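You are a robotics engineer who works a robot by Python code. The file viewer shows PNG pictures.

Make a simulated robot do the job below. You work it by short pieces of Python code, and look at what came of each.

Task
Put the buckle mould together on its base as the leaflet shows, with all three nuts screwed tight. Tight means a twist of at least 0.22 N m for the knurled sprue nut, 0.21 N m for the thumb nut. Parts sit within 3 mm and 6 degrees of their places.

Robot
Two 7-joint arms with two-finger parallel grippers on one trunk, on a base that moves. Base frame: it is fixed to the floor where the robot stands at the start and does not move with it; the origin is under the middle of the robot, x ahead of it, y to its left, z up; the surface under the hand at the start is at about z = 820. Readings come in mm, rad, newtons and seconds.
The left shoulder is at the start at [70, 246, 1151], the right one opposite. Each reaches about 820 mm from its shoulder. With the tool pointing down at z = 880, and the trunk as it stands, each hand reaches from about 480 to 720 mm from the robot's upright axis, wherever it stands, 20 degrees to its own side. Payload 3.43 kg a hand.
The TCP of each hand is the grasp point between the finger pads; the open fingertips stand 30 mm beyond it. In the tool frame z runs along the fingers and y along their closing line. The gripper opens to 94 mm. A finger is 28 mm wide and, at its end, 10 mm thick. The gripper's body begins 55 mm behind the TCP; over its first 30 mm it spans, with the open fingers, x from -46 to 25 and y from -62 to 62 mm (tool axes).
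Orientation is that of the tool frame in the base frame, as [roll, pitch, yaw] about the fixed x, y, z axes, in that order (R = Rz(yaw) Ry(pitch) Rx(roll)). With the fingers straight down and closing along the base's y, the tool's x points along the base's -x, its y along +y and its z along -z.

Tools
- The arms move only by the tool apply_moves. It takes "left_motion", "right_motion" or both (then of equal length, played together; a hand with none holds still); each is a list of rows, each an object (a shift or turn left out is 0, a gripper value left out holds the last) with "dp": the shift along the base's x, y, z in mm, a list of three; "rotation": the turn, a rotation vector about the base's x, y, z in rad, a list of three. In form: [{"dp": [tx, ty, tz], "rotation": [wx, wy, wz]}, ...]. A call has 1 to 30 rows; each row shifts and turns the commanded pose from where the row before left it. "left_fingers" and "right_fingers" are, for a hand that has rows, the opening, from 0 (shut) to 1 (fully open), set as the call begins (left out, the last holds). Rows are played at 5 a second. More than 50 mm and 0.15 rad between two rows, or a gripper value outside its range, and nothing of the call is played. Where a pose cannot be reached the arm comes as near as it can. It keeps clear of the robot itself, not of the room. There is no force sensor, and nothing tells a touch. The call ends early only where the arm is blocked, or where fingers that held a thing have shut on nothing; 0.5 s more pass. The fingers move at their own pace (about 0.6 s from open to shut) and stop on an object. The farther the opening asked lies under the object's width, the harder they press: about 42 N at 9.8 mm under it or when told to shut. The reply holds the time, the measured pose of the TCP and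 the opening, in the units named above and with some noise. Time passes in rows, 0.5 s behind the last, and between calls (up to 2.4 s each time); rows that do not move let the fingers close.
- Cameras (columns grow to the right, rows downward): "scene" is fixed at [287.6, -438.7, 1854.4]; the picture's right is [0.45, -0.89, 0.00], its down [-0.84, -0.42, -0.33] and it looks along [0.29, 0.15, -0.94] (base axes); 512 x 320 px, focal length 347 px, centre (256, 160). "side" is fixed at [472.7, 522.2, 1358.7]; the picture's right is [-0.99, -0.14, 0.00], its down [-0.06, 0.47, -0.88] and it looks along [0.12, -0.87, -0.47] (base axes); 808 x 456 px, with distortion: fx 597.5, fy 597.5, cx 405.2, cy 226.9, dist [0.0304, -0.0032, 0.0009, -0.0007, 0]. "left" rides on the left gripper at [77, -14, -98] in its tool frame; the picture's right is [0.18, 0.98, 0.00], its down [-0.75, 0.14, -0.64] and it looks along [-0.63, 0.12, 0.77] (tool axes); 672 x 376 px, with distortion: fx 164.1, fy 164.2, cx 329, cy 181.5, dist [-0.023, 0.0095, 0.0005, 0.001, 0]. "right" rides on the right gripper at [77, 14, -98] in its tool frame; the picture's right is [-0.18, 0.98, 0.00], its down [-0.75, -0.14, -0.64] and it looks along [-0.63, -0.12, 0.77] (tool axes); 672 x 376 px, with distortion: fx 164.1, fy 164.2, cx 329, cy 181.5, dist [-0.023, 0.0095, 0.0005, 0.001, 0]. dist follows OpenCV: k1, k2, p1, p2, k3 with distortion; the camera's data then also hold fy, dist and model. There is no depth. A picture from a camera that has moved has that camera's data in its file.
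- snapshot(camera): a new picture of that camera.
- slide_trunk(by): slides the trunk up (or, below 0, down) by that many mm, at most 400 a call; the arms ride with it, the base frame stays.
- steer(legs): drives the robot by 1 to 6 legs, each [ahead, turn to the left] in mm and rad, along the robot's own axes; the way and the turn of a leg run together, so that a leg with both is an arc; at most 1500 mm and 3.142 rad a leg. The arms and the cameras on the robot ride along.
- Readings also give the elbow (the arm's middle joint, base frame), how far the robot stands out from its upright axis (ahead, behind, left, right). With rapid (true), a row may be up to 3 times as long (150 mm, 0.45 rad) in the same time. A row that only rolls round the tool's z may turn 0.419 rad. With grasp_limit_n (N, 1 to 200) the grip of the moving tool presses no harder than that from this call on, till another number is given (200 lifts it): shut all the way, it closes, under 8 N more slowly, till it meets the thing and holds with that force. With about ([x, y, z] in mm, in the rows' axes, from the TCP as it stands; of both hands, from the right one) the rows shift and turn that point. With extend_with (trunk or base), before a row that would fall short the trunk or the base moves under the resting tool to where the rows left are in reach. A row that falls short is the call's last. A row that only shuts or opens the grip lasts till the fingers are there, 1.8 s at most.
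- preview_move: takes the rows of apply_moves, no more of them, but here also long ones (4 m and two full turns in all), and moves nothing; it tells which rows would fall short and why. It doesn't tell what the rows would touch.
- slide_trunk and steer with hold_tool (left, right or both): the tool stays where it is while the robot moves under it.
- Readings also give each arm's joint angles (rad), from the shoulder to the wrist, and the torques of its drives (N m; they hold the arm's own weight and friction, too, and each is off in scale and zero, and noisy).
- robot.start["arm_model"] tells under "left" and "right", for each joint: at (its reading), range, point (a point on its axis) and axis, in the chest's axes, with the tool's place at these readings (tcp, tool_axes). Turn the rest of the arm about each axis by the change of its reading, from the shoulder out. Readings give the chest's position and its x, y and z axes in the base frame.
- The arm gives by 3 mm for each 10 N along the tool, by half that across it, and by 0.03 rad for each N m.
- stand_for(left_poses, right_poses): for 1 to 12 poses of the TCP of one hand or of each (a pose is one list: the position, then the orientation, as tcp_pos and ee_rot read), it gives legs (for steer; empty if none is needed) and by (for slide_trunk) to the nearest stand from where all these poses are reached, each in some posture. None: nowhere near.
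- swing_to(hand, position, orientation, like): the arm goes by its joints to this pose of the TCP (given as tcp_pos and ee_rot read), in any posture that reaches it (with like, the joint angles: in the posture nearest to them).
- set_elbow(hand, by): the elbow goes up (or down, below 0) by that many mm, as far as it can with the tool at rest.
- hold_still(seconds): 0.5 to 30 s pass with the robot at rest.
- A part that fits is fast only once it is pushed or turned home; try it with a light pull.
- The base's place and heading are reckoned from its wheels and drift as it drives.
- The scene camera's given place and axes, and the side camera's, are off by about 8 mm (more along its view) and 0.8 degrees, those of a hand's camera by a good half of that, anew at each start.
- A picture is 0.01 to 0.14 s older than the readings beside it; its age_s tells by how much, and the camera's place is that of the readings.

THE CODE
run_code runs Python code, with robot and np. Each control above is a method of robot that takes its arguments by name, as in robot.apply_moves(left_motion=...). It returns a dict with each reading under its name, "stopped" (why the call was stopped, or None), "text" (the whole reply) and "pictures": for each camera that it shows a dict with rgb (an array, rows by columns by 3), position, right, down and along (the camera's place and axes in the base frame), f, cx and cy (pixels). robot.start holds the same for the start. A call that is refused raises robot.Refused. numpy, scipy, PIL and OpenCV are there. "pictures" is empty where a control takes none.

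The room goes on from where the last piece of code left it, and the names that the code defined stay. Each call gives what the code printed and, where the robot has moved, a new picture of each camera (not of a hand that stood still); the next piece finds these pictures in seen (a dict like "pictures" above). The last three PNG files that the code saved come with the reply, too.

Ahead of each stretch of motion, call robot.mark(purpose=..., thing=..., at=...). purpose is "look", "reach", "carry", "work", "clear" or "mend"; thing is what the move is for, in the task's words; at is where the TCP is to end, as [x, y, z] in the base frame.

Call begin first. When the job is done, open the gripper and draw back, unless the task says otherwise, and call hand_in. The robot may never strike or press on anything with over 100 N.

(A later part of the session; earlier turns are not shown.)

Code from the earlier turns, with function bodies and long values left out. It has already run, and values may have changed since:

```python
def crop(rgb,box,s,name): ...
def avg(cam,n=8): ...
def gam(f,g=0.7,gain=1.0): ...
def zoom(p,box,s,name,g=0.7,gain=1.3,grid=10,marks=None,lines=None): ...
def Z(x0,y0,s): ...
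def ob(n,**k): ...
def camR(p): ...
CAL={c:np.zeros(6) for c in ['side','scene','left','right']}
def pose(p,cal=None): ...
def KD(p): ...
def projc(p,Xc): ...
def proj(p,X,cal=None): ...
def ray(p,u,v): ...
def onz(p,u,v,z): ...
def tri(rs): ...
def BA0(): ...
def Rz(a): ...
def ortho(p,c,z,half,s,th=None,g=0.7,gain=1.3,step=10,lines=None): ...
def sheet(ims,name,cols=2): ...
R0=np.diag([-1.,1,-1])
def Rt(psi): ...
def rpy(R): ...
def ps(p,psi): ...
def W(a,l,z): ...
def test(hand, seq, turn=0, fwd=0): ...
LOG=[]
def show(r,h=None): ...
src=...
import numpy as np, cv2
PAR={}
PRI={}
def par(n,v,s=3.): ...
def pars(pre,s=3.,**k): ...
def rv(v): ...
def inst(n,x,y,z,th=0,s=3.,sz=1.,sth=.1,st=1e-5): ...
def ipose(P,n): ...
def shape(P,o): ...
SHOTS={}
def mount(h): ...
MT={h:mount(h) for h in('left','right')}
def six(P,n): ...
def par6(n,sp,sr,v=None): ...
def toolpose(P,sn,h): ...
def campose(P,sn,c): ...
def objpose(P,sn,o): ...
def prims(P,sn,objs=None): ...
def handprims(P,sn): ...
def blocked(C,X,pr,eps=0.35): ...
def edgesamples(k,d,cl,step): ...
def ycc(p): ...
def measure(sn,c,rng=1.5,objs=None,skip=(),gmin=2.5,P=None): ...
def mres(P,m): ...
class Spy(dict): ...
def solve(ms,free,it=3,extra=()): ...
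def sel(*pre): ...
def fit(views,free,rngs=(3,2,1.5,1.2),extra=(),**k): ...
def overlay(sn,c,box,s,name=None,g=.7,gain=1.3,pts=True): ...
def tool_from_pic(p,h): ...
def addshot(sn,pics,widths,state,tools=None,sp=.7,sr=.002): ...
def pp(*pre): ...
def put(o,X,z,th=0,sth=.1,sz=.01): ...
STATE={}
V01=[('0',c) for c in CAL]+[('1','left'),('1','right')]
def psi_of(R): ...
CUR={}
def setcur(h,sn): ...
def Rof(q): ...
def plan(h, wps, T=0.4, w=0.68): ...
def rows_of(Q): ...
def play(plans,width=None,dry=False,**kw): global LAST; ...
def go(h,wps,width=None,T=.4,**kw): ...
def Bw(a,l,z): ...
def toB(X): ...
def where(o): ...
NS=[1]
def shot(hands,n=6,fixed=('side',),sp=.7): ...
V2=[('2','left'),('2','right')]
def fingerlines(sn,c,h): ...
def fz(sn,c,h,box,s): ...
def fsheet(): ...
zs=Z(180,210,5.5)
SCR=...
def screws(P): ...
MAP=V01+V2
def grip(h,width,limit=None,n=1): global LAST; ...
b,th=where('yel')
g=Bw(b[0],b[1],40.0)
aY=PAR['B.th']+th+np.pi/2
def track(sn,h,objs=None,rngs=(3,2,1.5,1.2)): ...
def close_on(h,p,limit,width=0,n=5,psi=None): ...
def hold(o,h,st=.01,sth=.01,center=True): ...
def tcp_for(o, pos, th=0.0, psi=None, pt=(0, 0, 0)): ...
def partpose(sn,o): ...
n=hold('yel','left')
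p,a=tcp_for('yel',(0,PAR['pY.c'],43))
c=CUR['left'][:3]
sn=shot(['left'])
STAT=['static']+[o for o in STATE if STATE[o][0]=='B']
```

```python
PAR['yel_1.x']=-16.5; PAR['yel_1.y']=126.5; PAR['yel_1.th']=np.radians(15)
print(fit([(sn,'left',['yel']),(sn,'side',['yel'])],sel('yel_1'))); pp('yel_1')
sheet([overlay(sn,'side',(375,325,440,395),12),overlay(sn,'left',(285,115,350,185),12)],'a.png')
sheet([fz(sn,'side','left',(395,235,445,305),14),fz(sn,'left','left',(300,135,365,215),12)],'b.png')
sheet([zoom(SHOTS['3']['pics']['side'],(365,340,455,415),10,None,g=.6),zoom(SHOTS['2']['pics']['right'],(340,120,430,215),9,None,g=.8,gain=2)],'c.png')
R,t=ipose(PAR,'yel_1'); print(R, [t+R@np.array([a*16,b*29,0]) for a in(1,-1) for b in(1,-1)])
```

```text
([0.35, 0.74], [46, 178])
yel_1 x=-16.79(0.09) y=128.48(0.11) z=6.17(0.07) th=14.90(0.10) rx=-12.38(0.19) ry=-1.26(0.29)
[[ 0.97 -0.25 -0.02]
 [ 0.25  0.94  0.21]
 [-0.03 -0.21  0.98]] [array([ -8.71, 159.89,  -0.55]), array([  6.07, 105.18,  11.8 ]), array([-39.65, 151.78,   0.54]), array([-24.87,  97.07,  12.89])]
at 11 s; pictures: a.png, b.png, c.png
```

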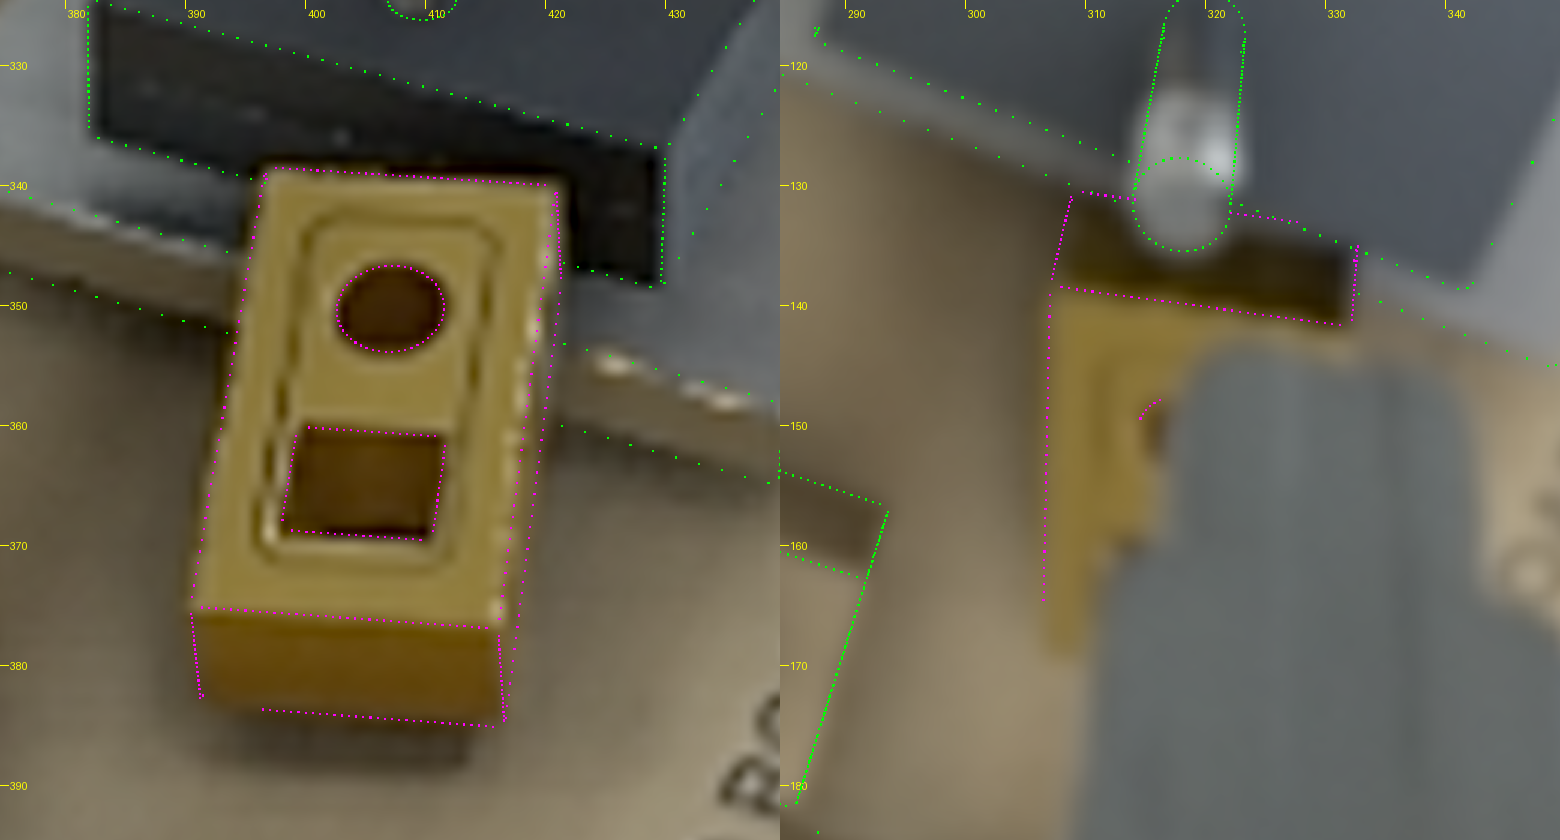

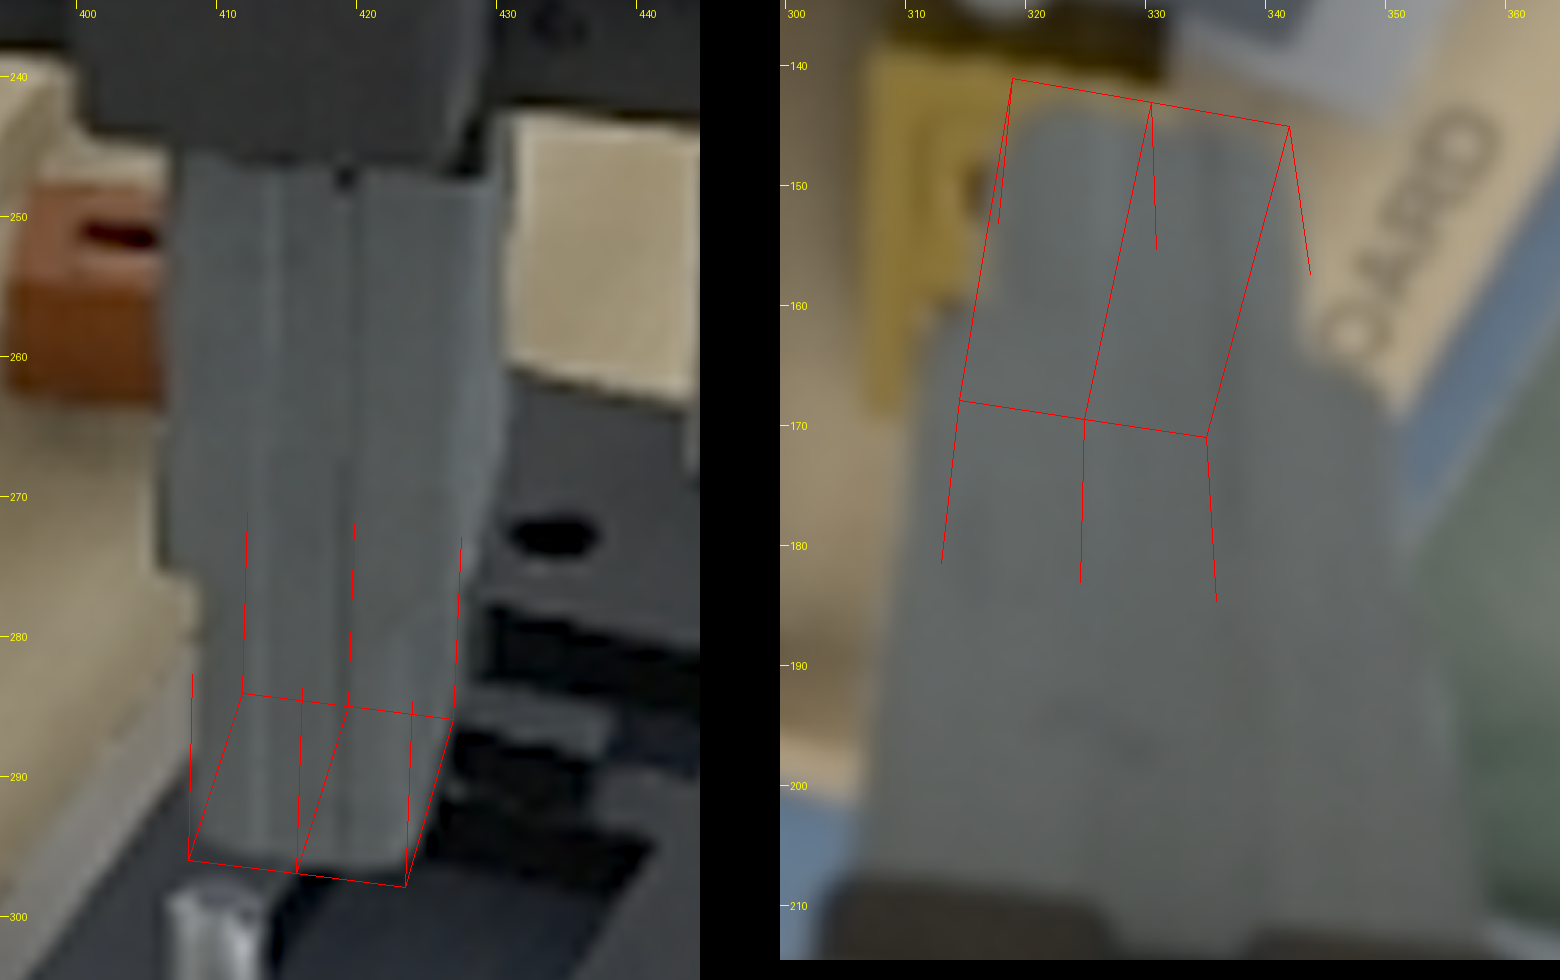

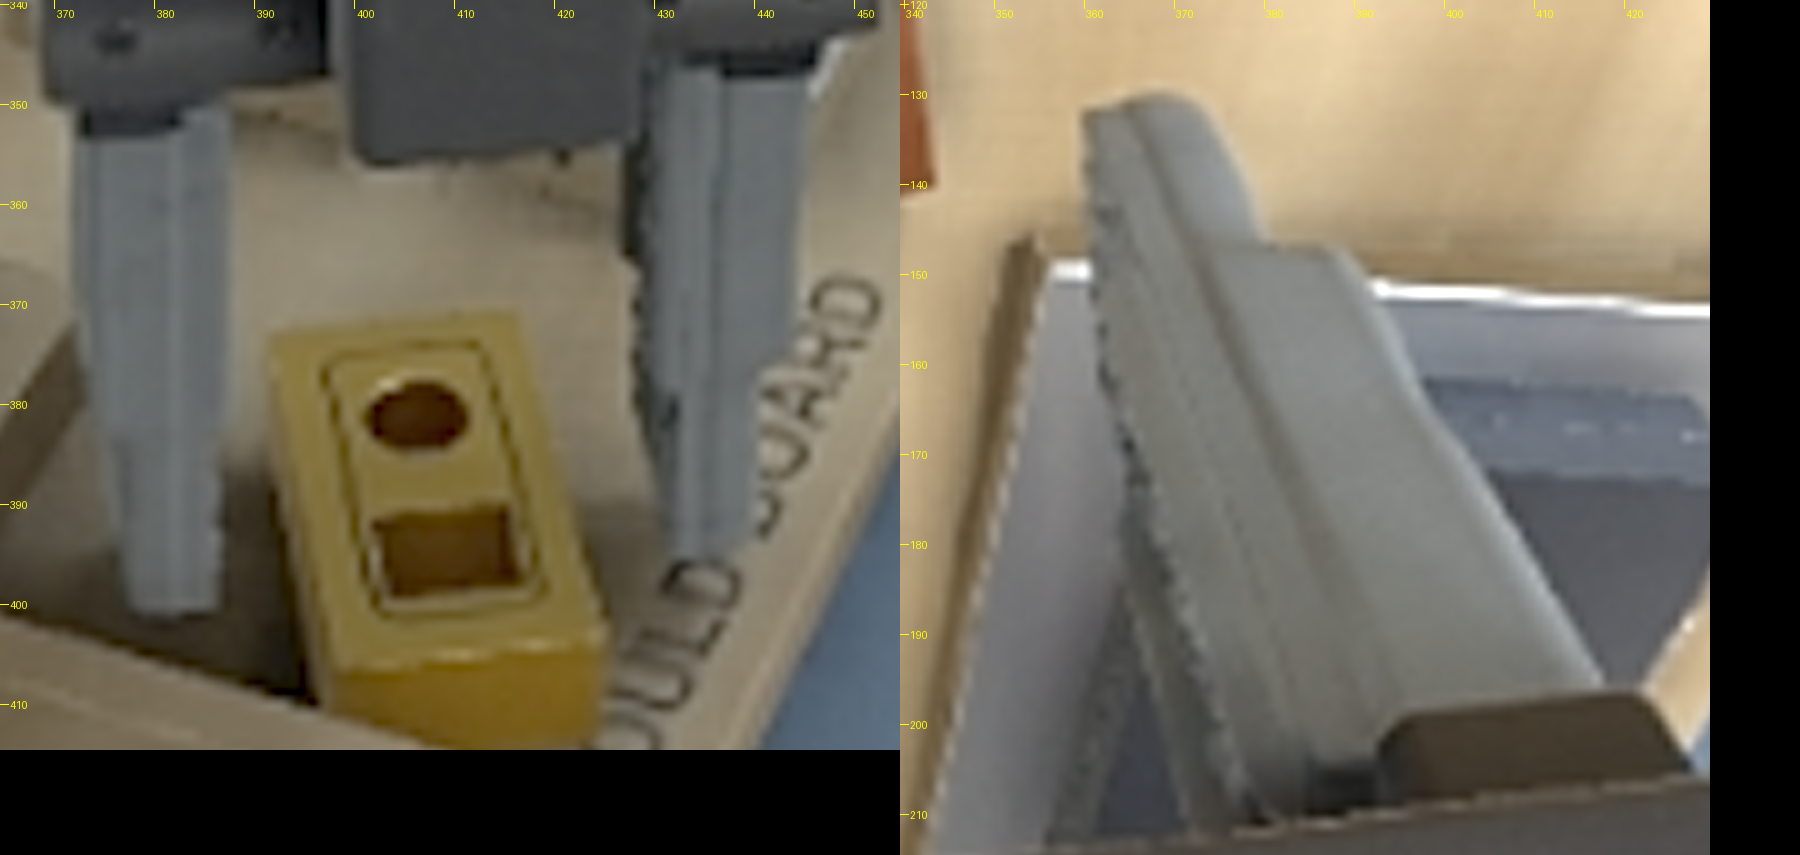

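```python
Rb,tb=ipose(PAR,'B'); R,t=ipose(PAR,'yel_1'); up=Rb@R[:,2]; tilt=(Rb@[PAR['yel_1.rx'],PAR['yel_1.ry'],0])[:2]
g=tb+Rb@t+up*33.0; a=PAR['B.th']+PAR['yel_1.th']+np.pi/2
robot.mark(purpose='mend',thing='yellow insert (grip it anew, deeper, after it slipped)',at=list(g))
go('left',[(g+up*55,a,70,tilt),(g+up*20,a,80,tilt),(g+up*.5,a,45,tilt)],width=50,grasp_limit_n=200)
sn=shot(['left']); STAT=['static']+[o for o in STATE if STATE[o][0]=='B' and o!='yel']
track(sn,'left',STAT); print(fit([(sn,'left',['yel']),(sn,'side',['yel']),('4','side',['yel'])],sel('yel_1'))); pp('yel_1')
sheet([overlay(sn,'left',(270,100,390,210),7),fz(sn,'side','left',(360,320,455,400),8.8)],'a.png')
```

```text
t=13.9 stopped=None
 left [545.2, -69.1, 871.5] [3.104, -0.216, -1.572] w=50.3
   q=[1.785, 0.386, 1.063, 1.689, 1.541, 1.089, -0.543] tq=[15.36, -0.13, 8.12, -1.62, 0.13, -0.22, 0.01] el=[465.1, 263.0, 1197.6]  chest [70.9, -5.9, 1150.2]
track ([0.81], [445])
T5left 0=0.33(0.02) 1=1.02(0.02) 2=-1.91(0.06) 3=0.14(0.03) 4=-0.32(0.02) 5=0.15(0.01)
 off from aim [-0.01  0.2  -0.38] deg [-0.27  0.12  0.  ]  in board [-17.59 135.85  38.51] psi 104.63022520712539 tilt [-12.18   1.96]
([0.83, 0.65, 0.87], [271, 94, 178])
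yel_1 x=-16.89(0.04) y=128.86(0.04) z=6.48(0.05) th=14.67(0.06) rx=-12.07(0.11) ry=-1.74(0.15)
at 14 s; pictures: scene, left, side, a.png
```

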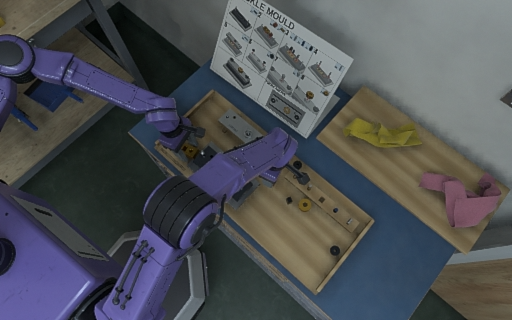

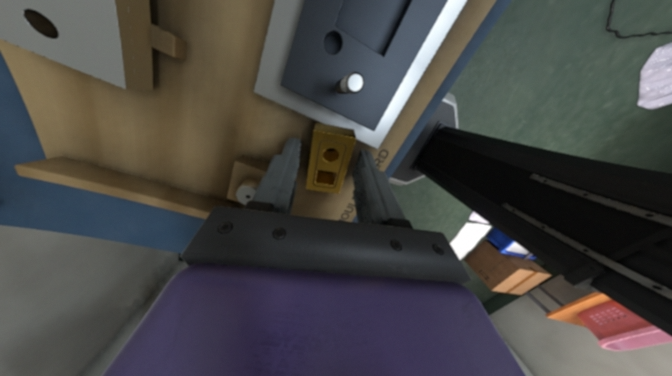

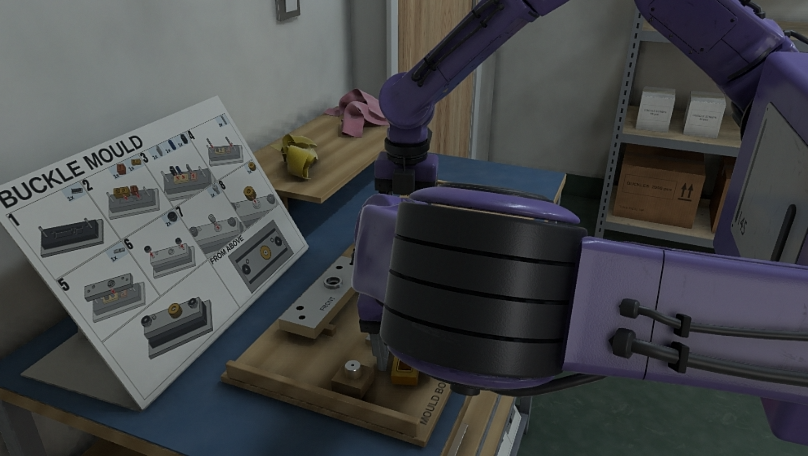

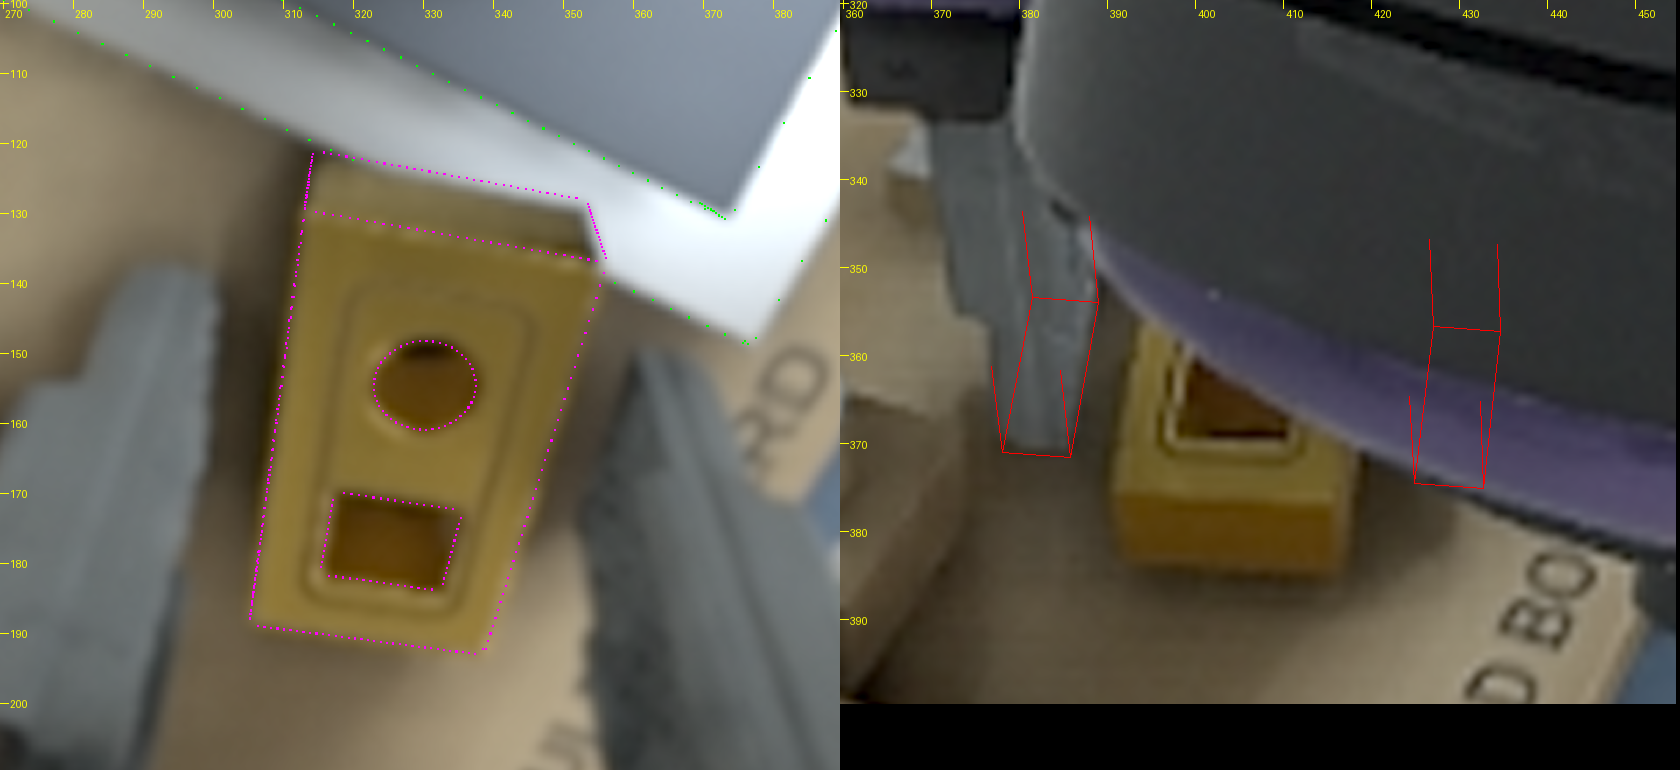

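```python
grip('left',0,200,n=1)
n=hold('yel','left',st=.03)
sn=shot(['left']); track(sn,'left',STAT); print(fit([(sn,'left',['yel'])],sel(n))); pp(n); s_a=sn
c=CUR['left'].copy()
go('left',[(c[:3]+[0,0,14],c[3]-.05,40,c[4:]*.7)])
sn=shot(['left']); track(sn,'left',STAT); print(fit([(sn,'left',['yel'])],sel(n))); pp(n); partpose(sn,'yel')
sheet([overlay(s,'left',(270,100,390,210),7) for s in(s_a,sn)],'a.png')
```

```text
t=15.0 stopped=None
 left [545.6, -69.2, 871.4] [3.102, -0.216, -1.572] w=31.6
   q=[1.785, 0.386, 1.063, 1.686, 1.543, 1.091, -0.545] tq=[16.34, 0.15, 9.33, -1.28, 0.24, -0.32, 0.0] el=[465.1, 263.0, 1197.6]  chest [71.1, -6.0, 1150.1]
held [ -0.02   0.01 -32.79] -90.02018453943614
track ([0.9], [466])
T6left 0=-0.13(0.02) 1=0.29(0.02) 2=-0.74(0.06) 3=0.30(0.03) 4=-0.27(0.02) 5=0.09(0.01)
 off from aim [ 0.53 -0.14 -0.04] deg [0.01 0.11 0.13]  in board [-17.04 135.85  38.46] psi 104.63783344734378 tilt [-12.07   2.09]
([0.84], [164])
yel_h5 x=1.14(0.15) y=0.14(0.10) z=-33.77(0.18) th=-89.87(0.13) rx=-0.56(0.33) ry=-1.40(0.19)
t=17.1 stopped=None
 left [544.1, -69.3, 887.0] [3.122, -0.153, -1.62] w=31.6
   q=[1.834, 0.349, 1.056, 1.681, 1.543, 1.162, -0.59] tq=[15.84, 0.24, 8.74, -1.7, 0.11, -0.36, 0.12] el=[463.3, 256.6, 1213.1]  chest [71.2, -6.0, 1150.2]
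track ([0.88], [506])
T7left 0=1.63(0.03) 1=0.19(0.03) 2=-1.87(0.07) 3=0.28(0.03) 4=-0.27(0.02) 5=0.00(0.01)
 off from aim [-0.72  0.11 -0.01] deg [ 0.17 -0.12 -0.1 ]  in board [-17.76 135.77  52.45] psi 101.94428397214156 tilt [-8.57  1.36]
([0.78], [179])
yel_h5 x=1.26(0.12) y=-0.01(0.11) z=-33.88(0.16) th=-90.72(0.13) rx=-1.43(0.35) ry=-1.75(0.18)
  yel in board [-17.49 131.91  18.77] yaw 11.35 axis leans (deg, a l) [-1.92  6.6 ]
at 17 s; pictures: scene, left, side, a.png
```

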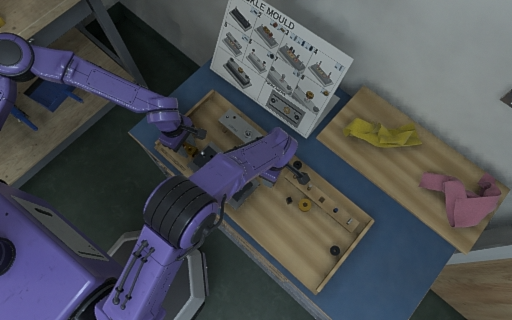

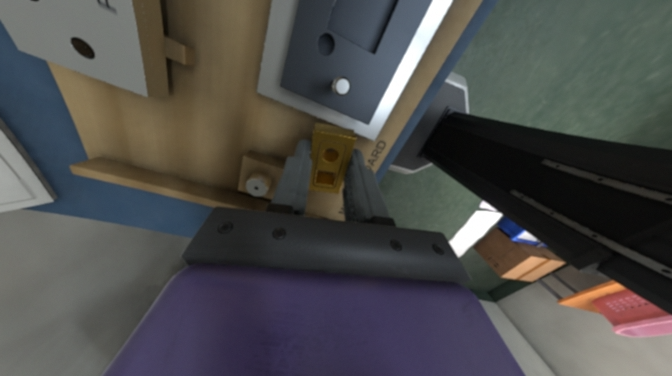

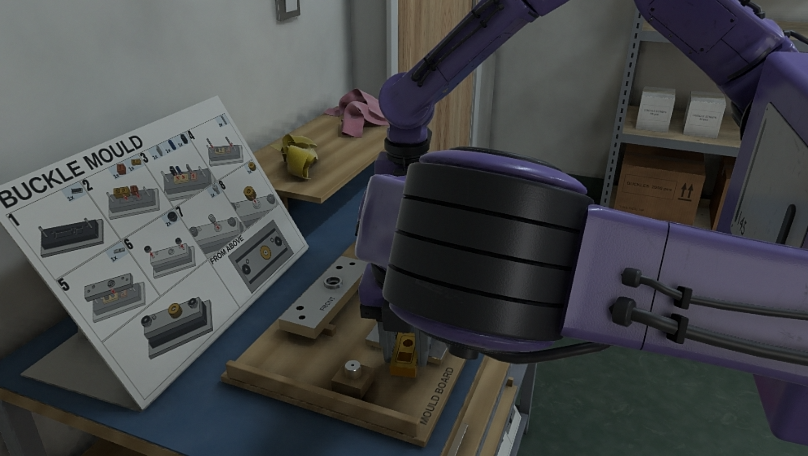

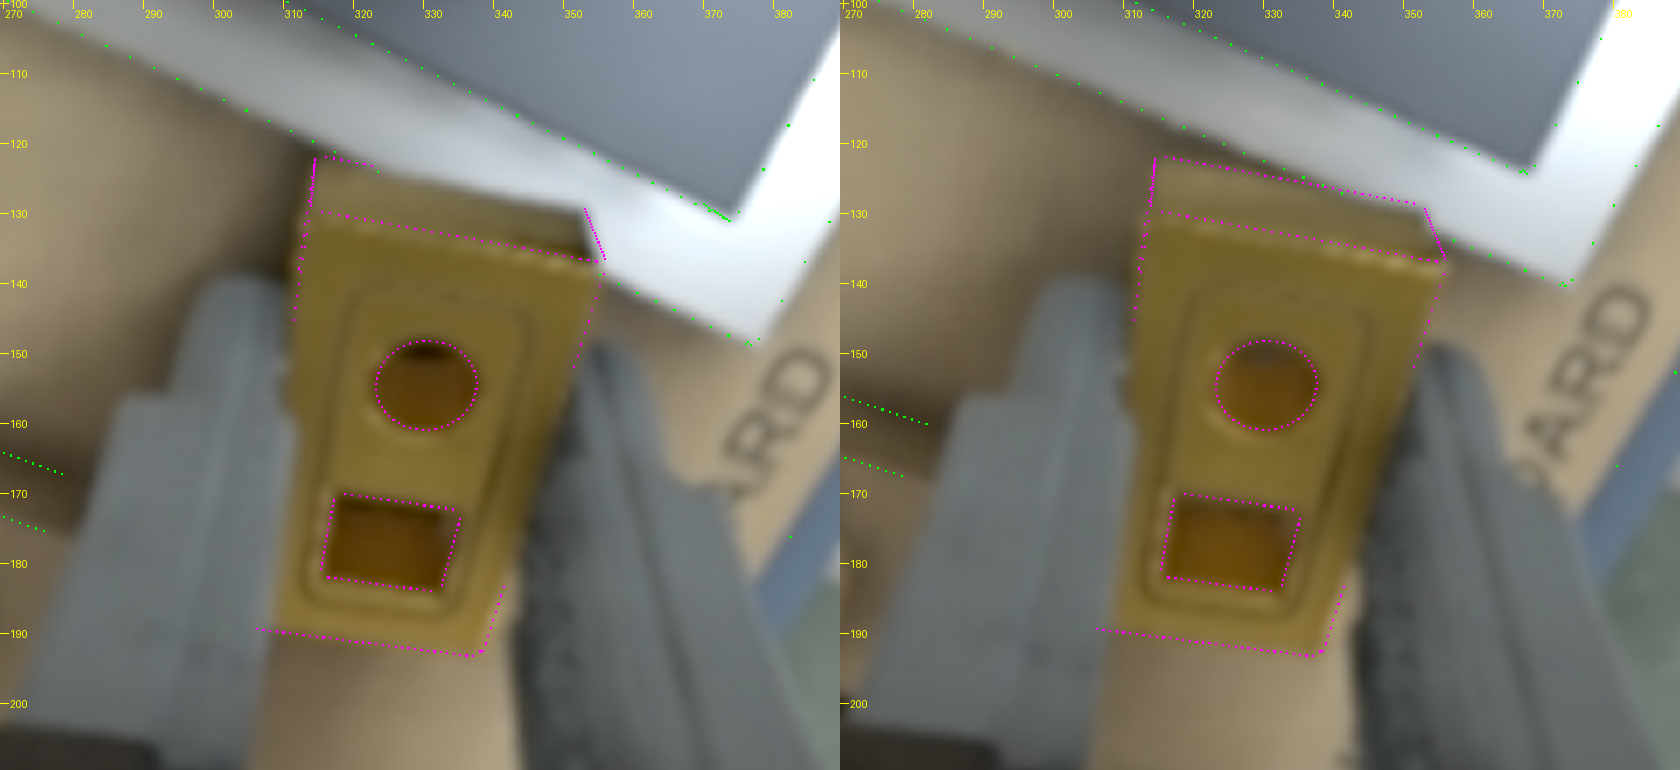

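```python
def slip(s1,s2,c,poly):
    a,b=[cv2.cvtColor(SHOTS[s]['pics'][c]['f32'],cv2.COLOR_RGB2GRAY) for s in(s1,s2)]
    a,b=[np.log(x+8)-cv2.GaussianBlur(np.log(x+8),(0,0),2.5) for x in(a,b)]
    m=np.zeros(a.shape,np.uint8); cv2.fillPoly(m,[np.int32(poly)],1)
    cc,Wm=cv2.findTransformECC(a,b,np.eye(2,3,dtype=np.float32),cv2.MOTION_TRANSLATION,(3,100,1e-6),m,1); return np.r_[Wm[:,2],cc]
PY1=[(320,145),(340,145),(340,165),(320,165)]; PY2=[(314,167),(338,169),(335,187),(312,185)]
for s in '67': print(slip('5',s,'left',PY1),slip('5',s,'left',PY2))
inst(n,0.2,0,-33.0,-np.pi/2,s=.5,sz=.2,sth=.004,st=.012); PRI[n+'.rx']=(0,.003)
p,a=tcp_for('yel',(0,PAR['pY.c'],42.5))
robot.mark(purpose='carry',thing='yellow insert into its pocket in the mould base',at=list(tcp_for('yel',(0,PAR['pY.c'],27))[0]))
c=CUR['left'].copy()
go('left',[(Bw(-15,128,119),c[3]-.06,90),(Bw(0,28,119),a,100),(p+[0,0,15],a,80),(p,a,50)])
sn=shot(['left'])
print(slip('7',sn,'left',PY1),slip('7',sn,'left',PY2))
track(sn,'left',STAT); partpose(sn,'yel')
overlay(sn,'left',(230,20,440,220),7,'a.png'); overlay(sn,'side',(370,240,490,350),10,'b.png')
```

```text
[-0.38  0.19  0.97] [-0.19  0.22  0.97]
[-0.27  0.18  0.89] [-0.14  0.26  0.95]
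t=20.4 stopped=None
 left [532.2, -183.5, 908.9] [3.136, -0.004, -1.828] w=31.6
   q=[1.82, -0.108, 1.105, 1.25, 1.588, 1.422, -0.855] tq=[15.86, 1.9, 7.33, -3.02, 0.09, -0.07, 0.0] el=[449.0, 121.5, 1206.7]  chest [71.2, -6.1, 1150.2]
[-0.48  0.12  0.89] [-0.19  0.15  0.81]
track ([0.93], [544])
T8left 0=-0.55(0.04) 1=0.71(0.04) 2=-1.50(0.06) 3=0.06(0.03) 4=-0.33(0.03) 5=-0.04(0.02)
 off from aim [-1.35  0.65  0.12] deg [-0.12 -0.19  0.06]  in board [-1.47 21.89 75.62] psi 89.88297809502866 tilt [-0.19  0.06]
  yel in board [-1.48 21.97 42.62] yaw -0.12 axis leans (deg, a l) [0.01 0.2 ]
at 20 s; pictures: scene, left, side, a.png, b.png
```

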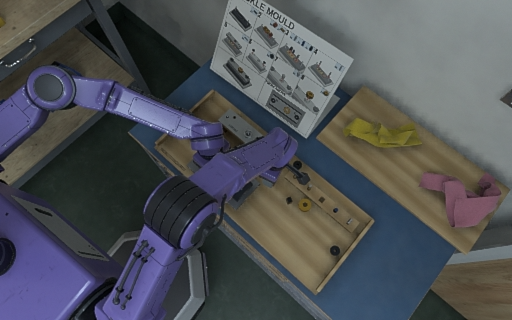

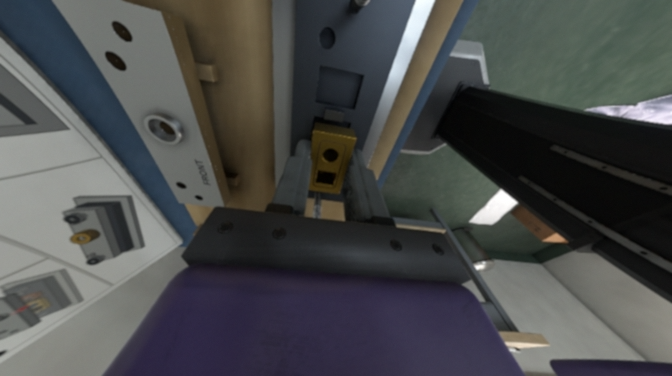

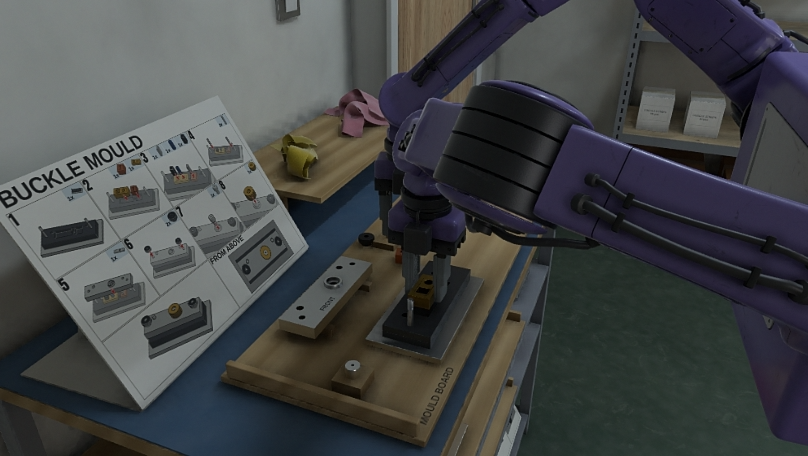

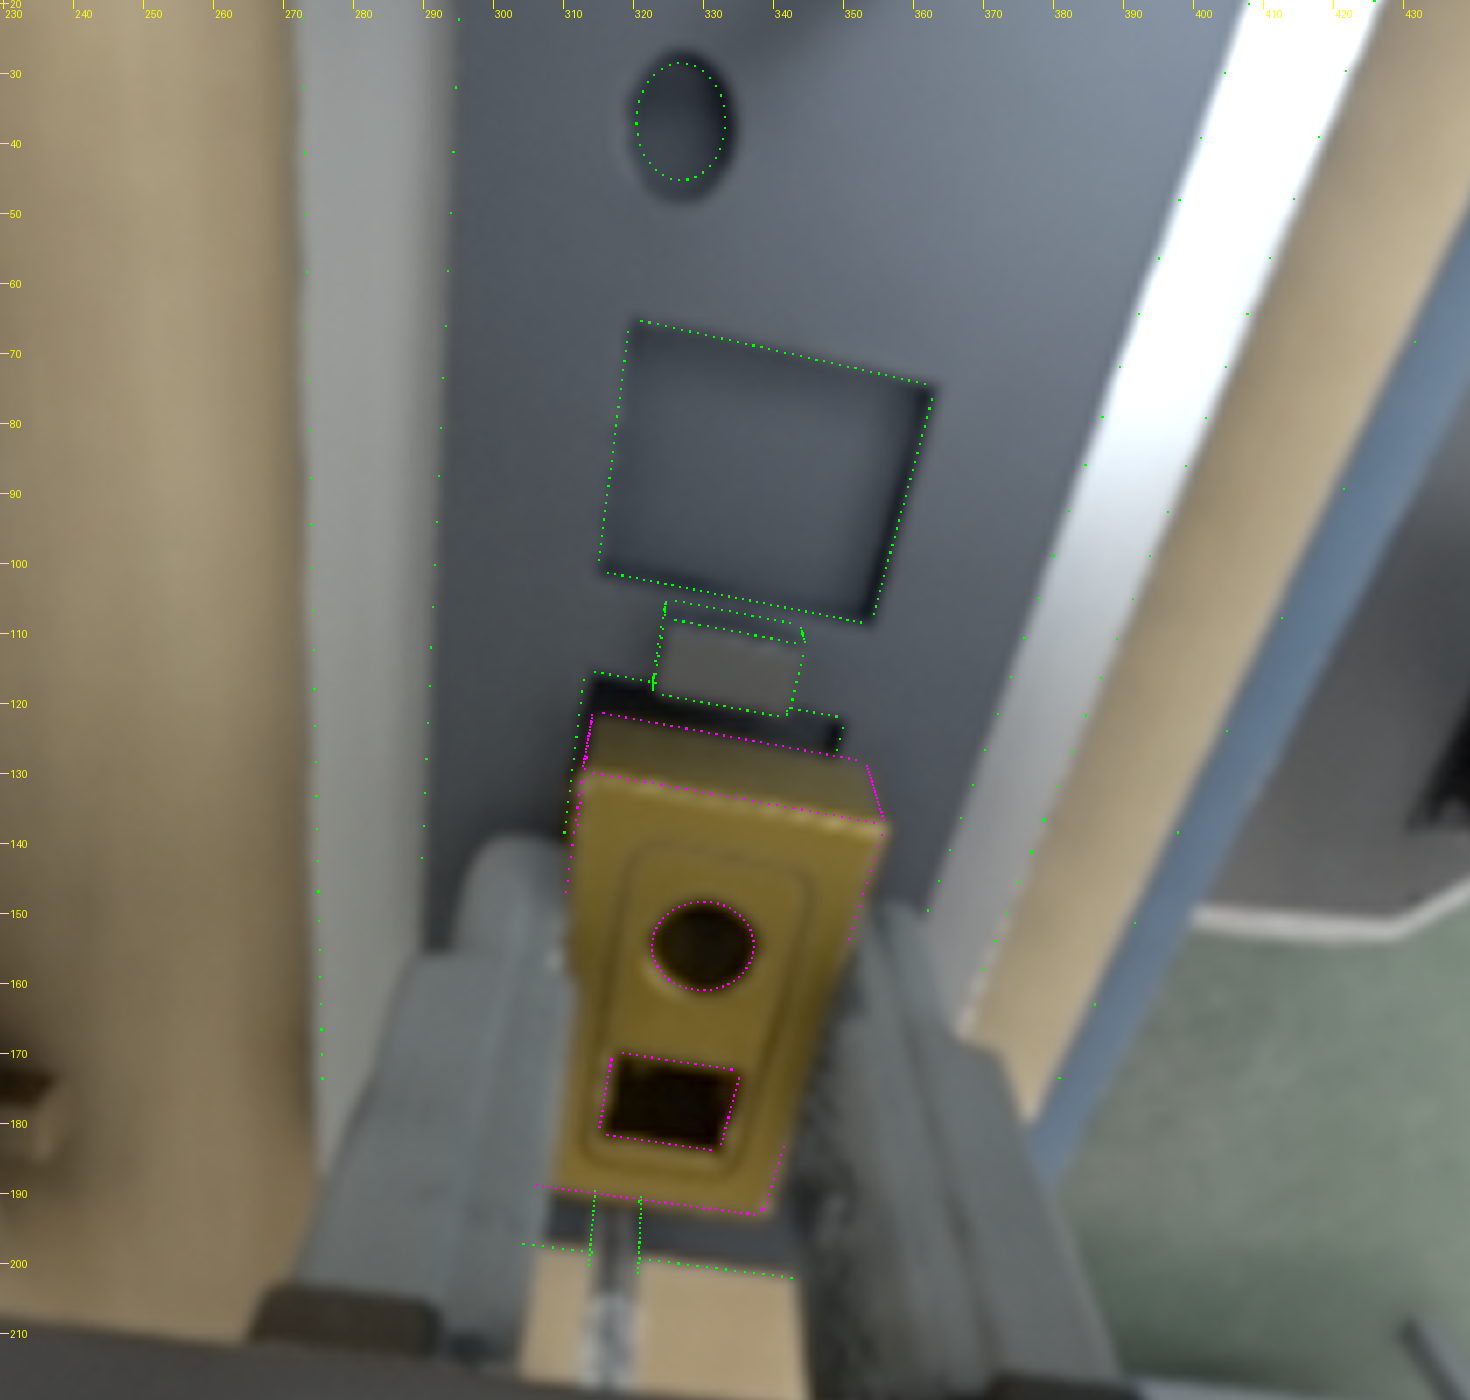

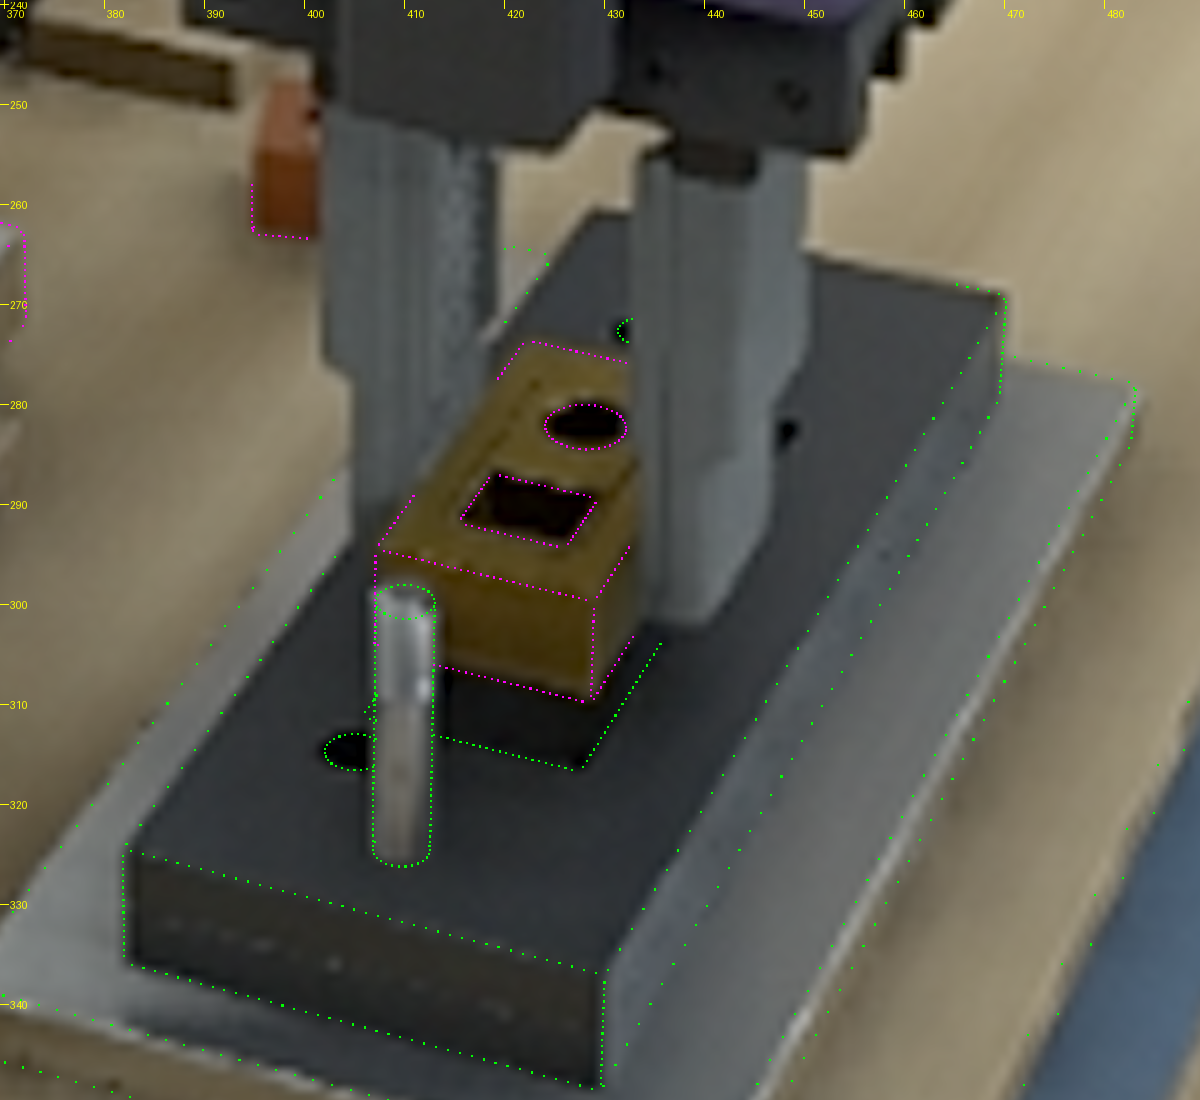

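```python
src2=src[src.index('def ycc'):src.index('def mres')]
src2=src2.replace("""    if 'ycc' not in p: p['ycc']=cv2.cvtColor((255*(np.clip(p['f32'],0,255)/255)**0.85).astype(np.float32),cv2.COLOR_RGB2YCrCb)
    return p['ycc']""","""    k='ycc%.2f'%GAM[p['cam']]
    if k not in p: p[k]=cv2.cvtColor((255*(np.clip(p['f32'],0,255)/255)**GAM[p['cam']]).astype(np.float32),cv2.COLOR_RGB2YCrCb)
    return p[k]""")
src2=src2.replace("    pk=np.zeros_like(g,bool)","    ga=GAM[c]; mu=np.maximum(prof[...,0].mean(1)/255,(14/255)**ga); g=g*(.85/ga*mu**(.85/ga-1))[:,None]*(prof[...,0].max(1)<255*.95**ga)[:,None]\n    pk=np.zeros_like(g,bool)")
exec(src2)
PAR['d.r']=5.0
keep=dict(PAR)
MAP=V01+V2+[('3','left'),('4','left'),('4','side',['yel']),('5','left'),('8','left',STAT)]
FREE=[k for k in PAR if '_h' not in k]
for ga in [1.0,1.6,2.2]:
    PAR.update(keep); GAM={c:ga for c in CAL}
    print(ga,fit(MAP,FREE,rngs=(1.5,1.2,1.2),extra=[screws])[0]); pp('d','dow','pY','pR','yel','red','blk','black','blue','plate','Cleft','Cright','yel_1')
```

```text
1.0 [0.51, 0.51, 0.76, 0.56, 0.6, 0.53, 0.57, 0.63, 0.61, 0.57, 0.72, 0.64, 0.55, 0.26]
d a=13.83(0.04) l=59.03(0.07) a2=13.75(0.04) l2=58.88(0.08) r=5.25(0.02)
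dow r=4.88(0.03) h=42.00(0.15)
pY c=21.91(0.05) a=16.51(0.03) l=29.47(0.04)
pR c=-31.15(0.06) a=16.47(0.04) l=12.60(0.03)
yel a=16.13(0.02) l=28.96(0.04) h=17.01(0.06) sc=11.90(0.04) sa=7.96(0.04) sl=6.83(0.04) rc=-11.00(0.04) r=5.97(0.03)
red a=15.88(0.04) l=11.77(0.05) h=17.24(0.09) sc=-0.20(0.08) sa=8.37(0.10) sl=3.37(0.06)
blk a=34.77(0.04) l=91.73(0.09) zt=31.06(0.06)
black a=7.89(0.03) l=6.73(0.03) h=26.02(0.16)
blue r=5.64(0.07) h=25.70(0.19)
plate a=28.40(0.03) l=92.05(0.09) h=17.83(0.06) rs=4.45(0.02) rd=4.89(0.04) bc=-12.88(0.05) br=13.15(0.05) bh=6.05(0.05) bi=10.26(0.04)
Cleft 0=0.26(0.21) 1=-0.50(0.42) 2=1.18(0.42) 3=0.28(0.04) 4=0.18(0.05) 5=0.06(0.06)
Cright 0=0.24(0.22) 1=1.10(0.42) 2=9.53(0.44) 3=-0.28(0.05) 4=0.21(0.06) 5=0.17(0.06)
yel_1 x=-16.98(0.05) y=128.83(0.13) z=6.66(0.06) th=14.65(0.06) rx=-11.75(0.11) ry=-1.66(0.15)
1.6 [0.48, 0.47, 0.61, 0.58, 0.49, 0.56, 0.49, 0.57, 0.56, 0.49, 0.74, 0.62, 0.46, 0.25]
d a=13.85(0.04) l=58.92(0.07) a2=13.80(0.04) l2=58.99(0.07) r=5.39(0.02)
dow r=4.90(0.03) h=42.55(0.15)
pY c=21.83(0.05) a=16.64(0.03) l=29.56(0.04)
pR c=-31.22(0.06) a=16.63(0.04) l=12.67(0.03)
yel a=16.02(0.02) l=28.86(0.04) h=17.60(0.06) sc=11.86(0.04) sa=8.05(0.03) sl=7.01(0.03) rc=-11.05(0.04) r=6.15(0.02)
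red a=15.97(0.04) l=11.74(0.05) h=17.60(0.09) sc=-0.26(0.08) sa=8.48(0.10) sl=3.44(0.06)
blk a=34.88(0.04) l=91.74(0.09) zt=31.80(0.06)
black a=7.96(0.03) l=6.78(0.03) h=26.44(0.16)
blue r=5.95(0.07) h=26.14(0.19)
plate a=28.22(0.03) l=91.95(0.09) h=17.81(0.06) rs=4.64(0.02) rd=5.20(0.03) bc=-12.89(0.05) br=13.12(0.05) bh=6.04(0.05) bi=10.40(0.03)
Cleft 0=0.23(0.21) 1=-0.27(0.42) 2=0.75(0.42) 3=0.29(0.04) 4=0.21(0.05) 5=0.08(0.06)
Cright 0=0.26(0.22) 1=1.34(0.42) 2=9.10(0.44) 3=-0.26(0.05) 4=0.20(0.06) 5=0.14(0.06)
yel_1 x=-17.06(0.05) y=128.66(0.13) z=6.75(0.06) th=14.62(0.06) rx=-11.72(0.11) ry=-1.42(0.15)
2.2 [0.46, 0.48, 0.56, 0.59, 0.48, 0.57, 0.5, 0.58, 0.55, 0.46, 0.73, 0.62, 0.44, 0.2]
d a=13.87(0.04) l=58.85(0.07) a2=13.81(0.04) l2=59.02(0.07) r=5.49(0.02)
dow r=4.91(0.03) h=42.72(0.15)
pY c=21.87(0.05) a=16.75(0.03) l=29.70(0.04)
pR c=-31.25(0.05) a=16.76(0.04) l=12.73(0.03)
yel a=15.94(0.02) l=28.79(0.04) h=17.87(0.06) sc=11.88(0.04) sa=8.13(0.03) sl=7.17(0.03) rc=-11.04(0.04) r=6.28(0.02)
red a=16.01(0.04) l=11.71(0.05) h=17.90(0.09) sc=-0.31(0.07) sa=8.55(0.10) sl=3.51(0.06)
blk a=34.99(0.04) l=91.80(0.09) zt=32.19(0.06)
black a=8.02(0.03) l=6.84(0.03) h=26.75(0.16)
blue r=6.17(0.07) h=26.56(0.19)
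plate a=28.10(0.03) l=91.88(0.09) h=17.79(0.06) rs=4.76(0.02) rd=5.39(0.03) bc=-12.92(0.05) br=13.08(0.05) bh=6.01(0.05) bi=10.52(0.03)
Cleft 0=0.20(0.21) 1=-0.14(0.42) 2=0.53(0.42) 3=0.30(0.04) 4=0.22(0.05) 5=0.07(0.06)
Cright 0=0.25(0.22) 1=1.43(0.42) 2=8.88(0.44) 3=-0.28(0.05) 4=0.20(0.06) 5=0.12(0.06)
yel_1 x=-17.14(0.05) y=128.51(0.13) z=6.80(0.06) th=14.55(0.06) rx=-11.84(0.11) ry=-1.21(0.15)
at 20 s; pictures: none, as the robot has not moved
```

```python
print(fit([('8','left'),('8','side',['yel'])],sel(n,'T8left'),rngs=(1.5,1.2,1.2))); pp(n,'T8left'); partpose('8','yel'); setcur('left','8')
ZT=PAR['blk.zt']
p,a=tcp_for('yel',(0,PAR['pY.c'],ZT+1.2))
go('left',[(p+[0,0,6],a,25),(p,a,20)])
sn=shot(['left']); print(fit([(sn,'left'),(sn,'side',['yel']),('8','left'),('8','side',['yel'])],sel(n,'T8left','T'+sn+'left'))); pp(n); partpose(sn,'yel'); setcur('left',sn)
sheet([overlay(sn,'left',(280,90,380,210),8),overlay(sn,'side',(390,260,470,340),11)],'a.png')
```

```text
([0.49, 0.88], [766, 107])
yel_h5 x=0.41(0.06) y=0.22(0.04) z=-33.50(0.06) th=-89.90(0.07) rx=0.10(0.14) ry=-0.91(0.10)
T8left 0=-0.47(0.03) 1=0.29(0.03) 2=-0.27(0.04) 3=0.01(0.03) 4=-0.08(0.02) 5=0.02(0.01)
  yel in board [-1.73 22.1  43.35] yaw -0.00 axis leans (deg, a l) [ 0.34 -0.6 ]
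t=21.7 stopped=None
 left [534.9, -185.1, 900.4] [-3.14, 0.0, -1.83] w=31.6
   q=[1.803, -0.12, 1.093, 1.232, 1.578, 1.41, -0.85] tq=[16.41, 2.5, 7.71, -2.36, 0.14, -0.12, 0.02] el=[446.3, 120.0, 1202.6]  chest [71.1, -6.2, 1150.2]
([0.47, 0.96, 0.49, 0.91], [740, 101, 766, 107])
yel_h5 x=0.36(0.04) y=0.21(0.04) z=-33.47(0.04) th=-89.82(0.05) rx=0.06(0.12) ry=-0.85(0.07)
  yel in board [ 1.   21.53 33.75] yaw 0.07 axis leans (deg, a l) [-0.12 -0.88]
at 22 s; pictures: scene, left, side, a.png
```

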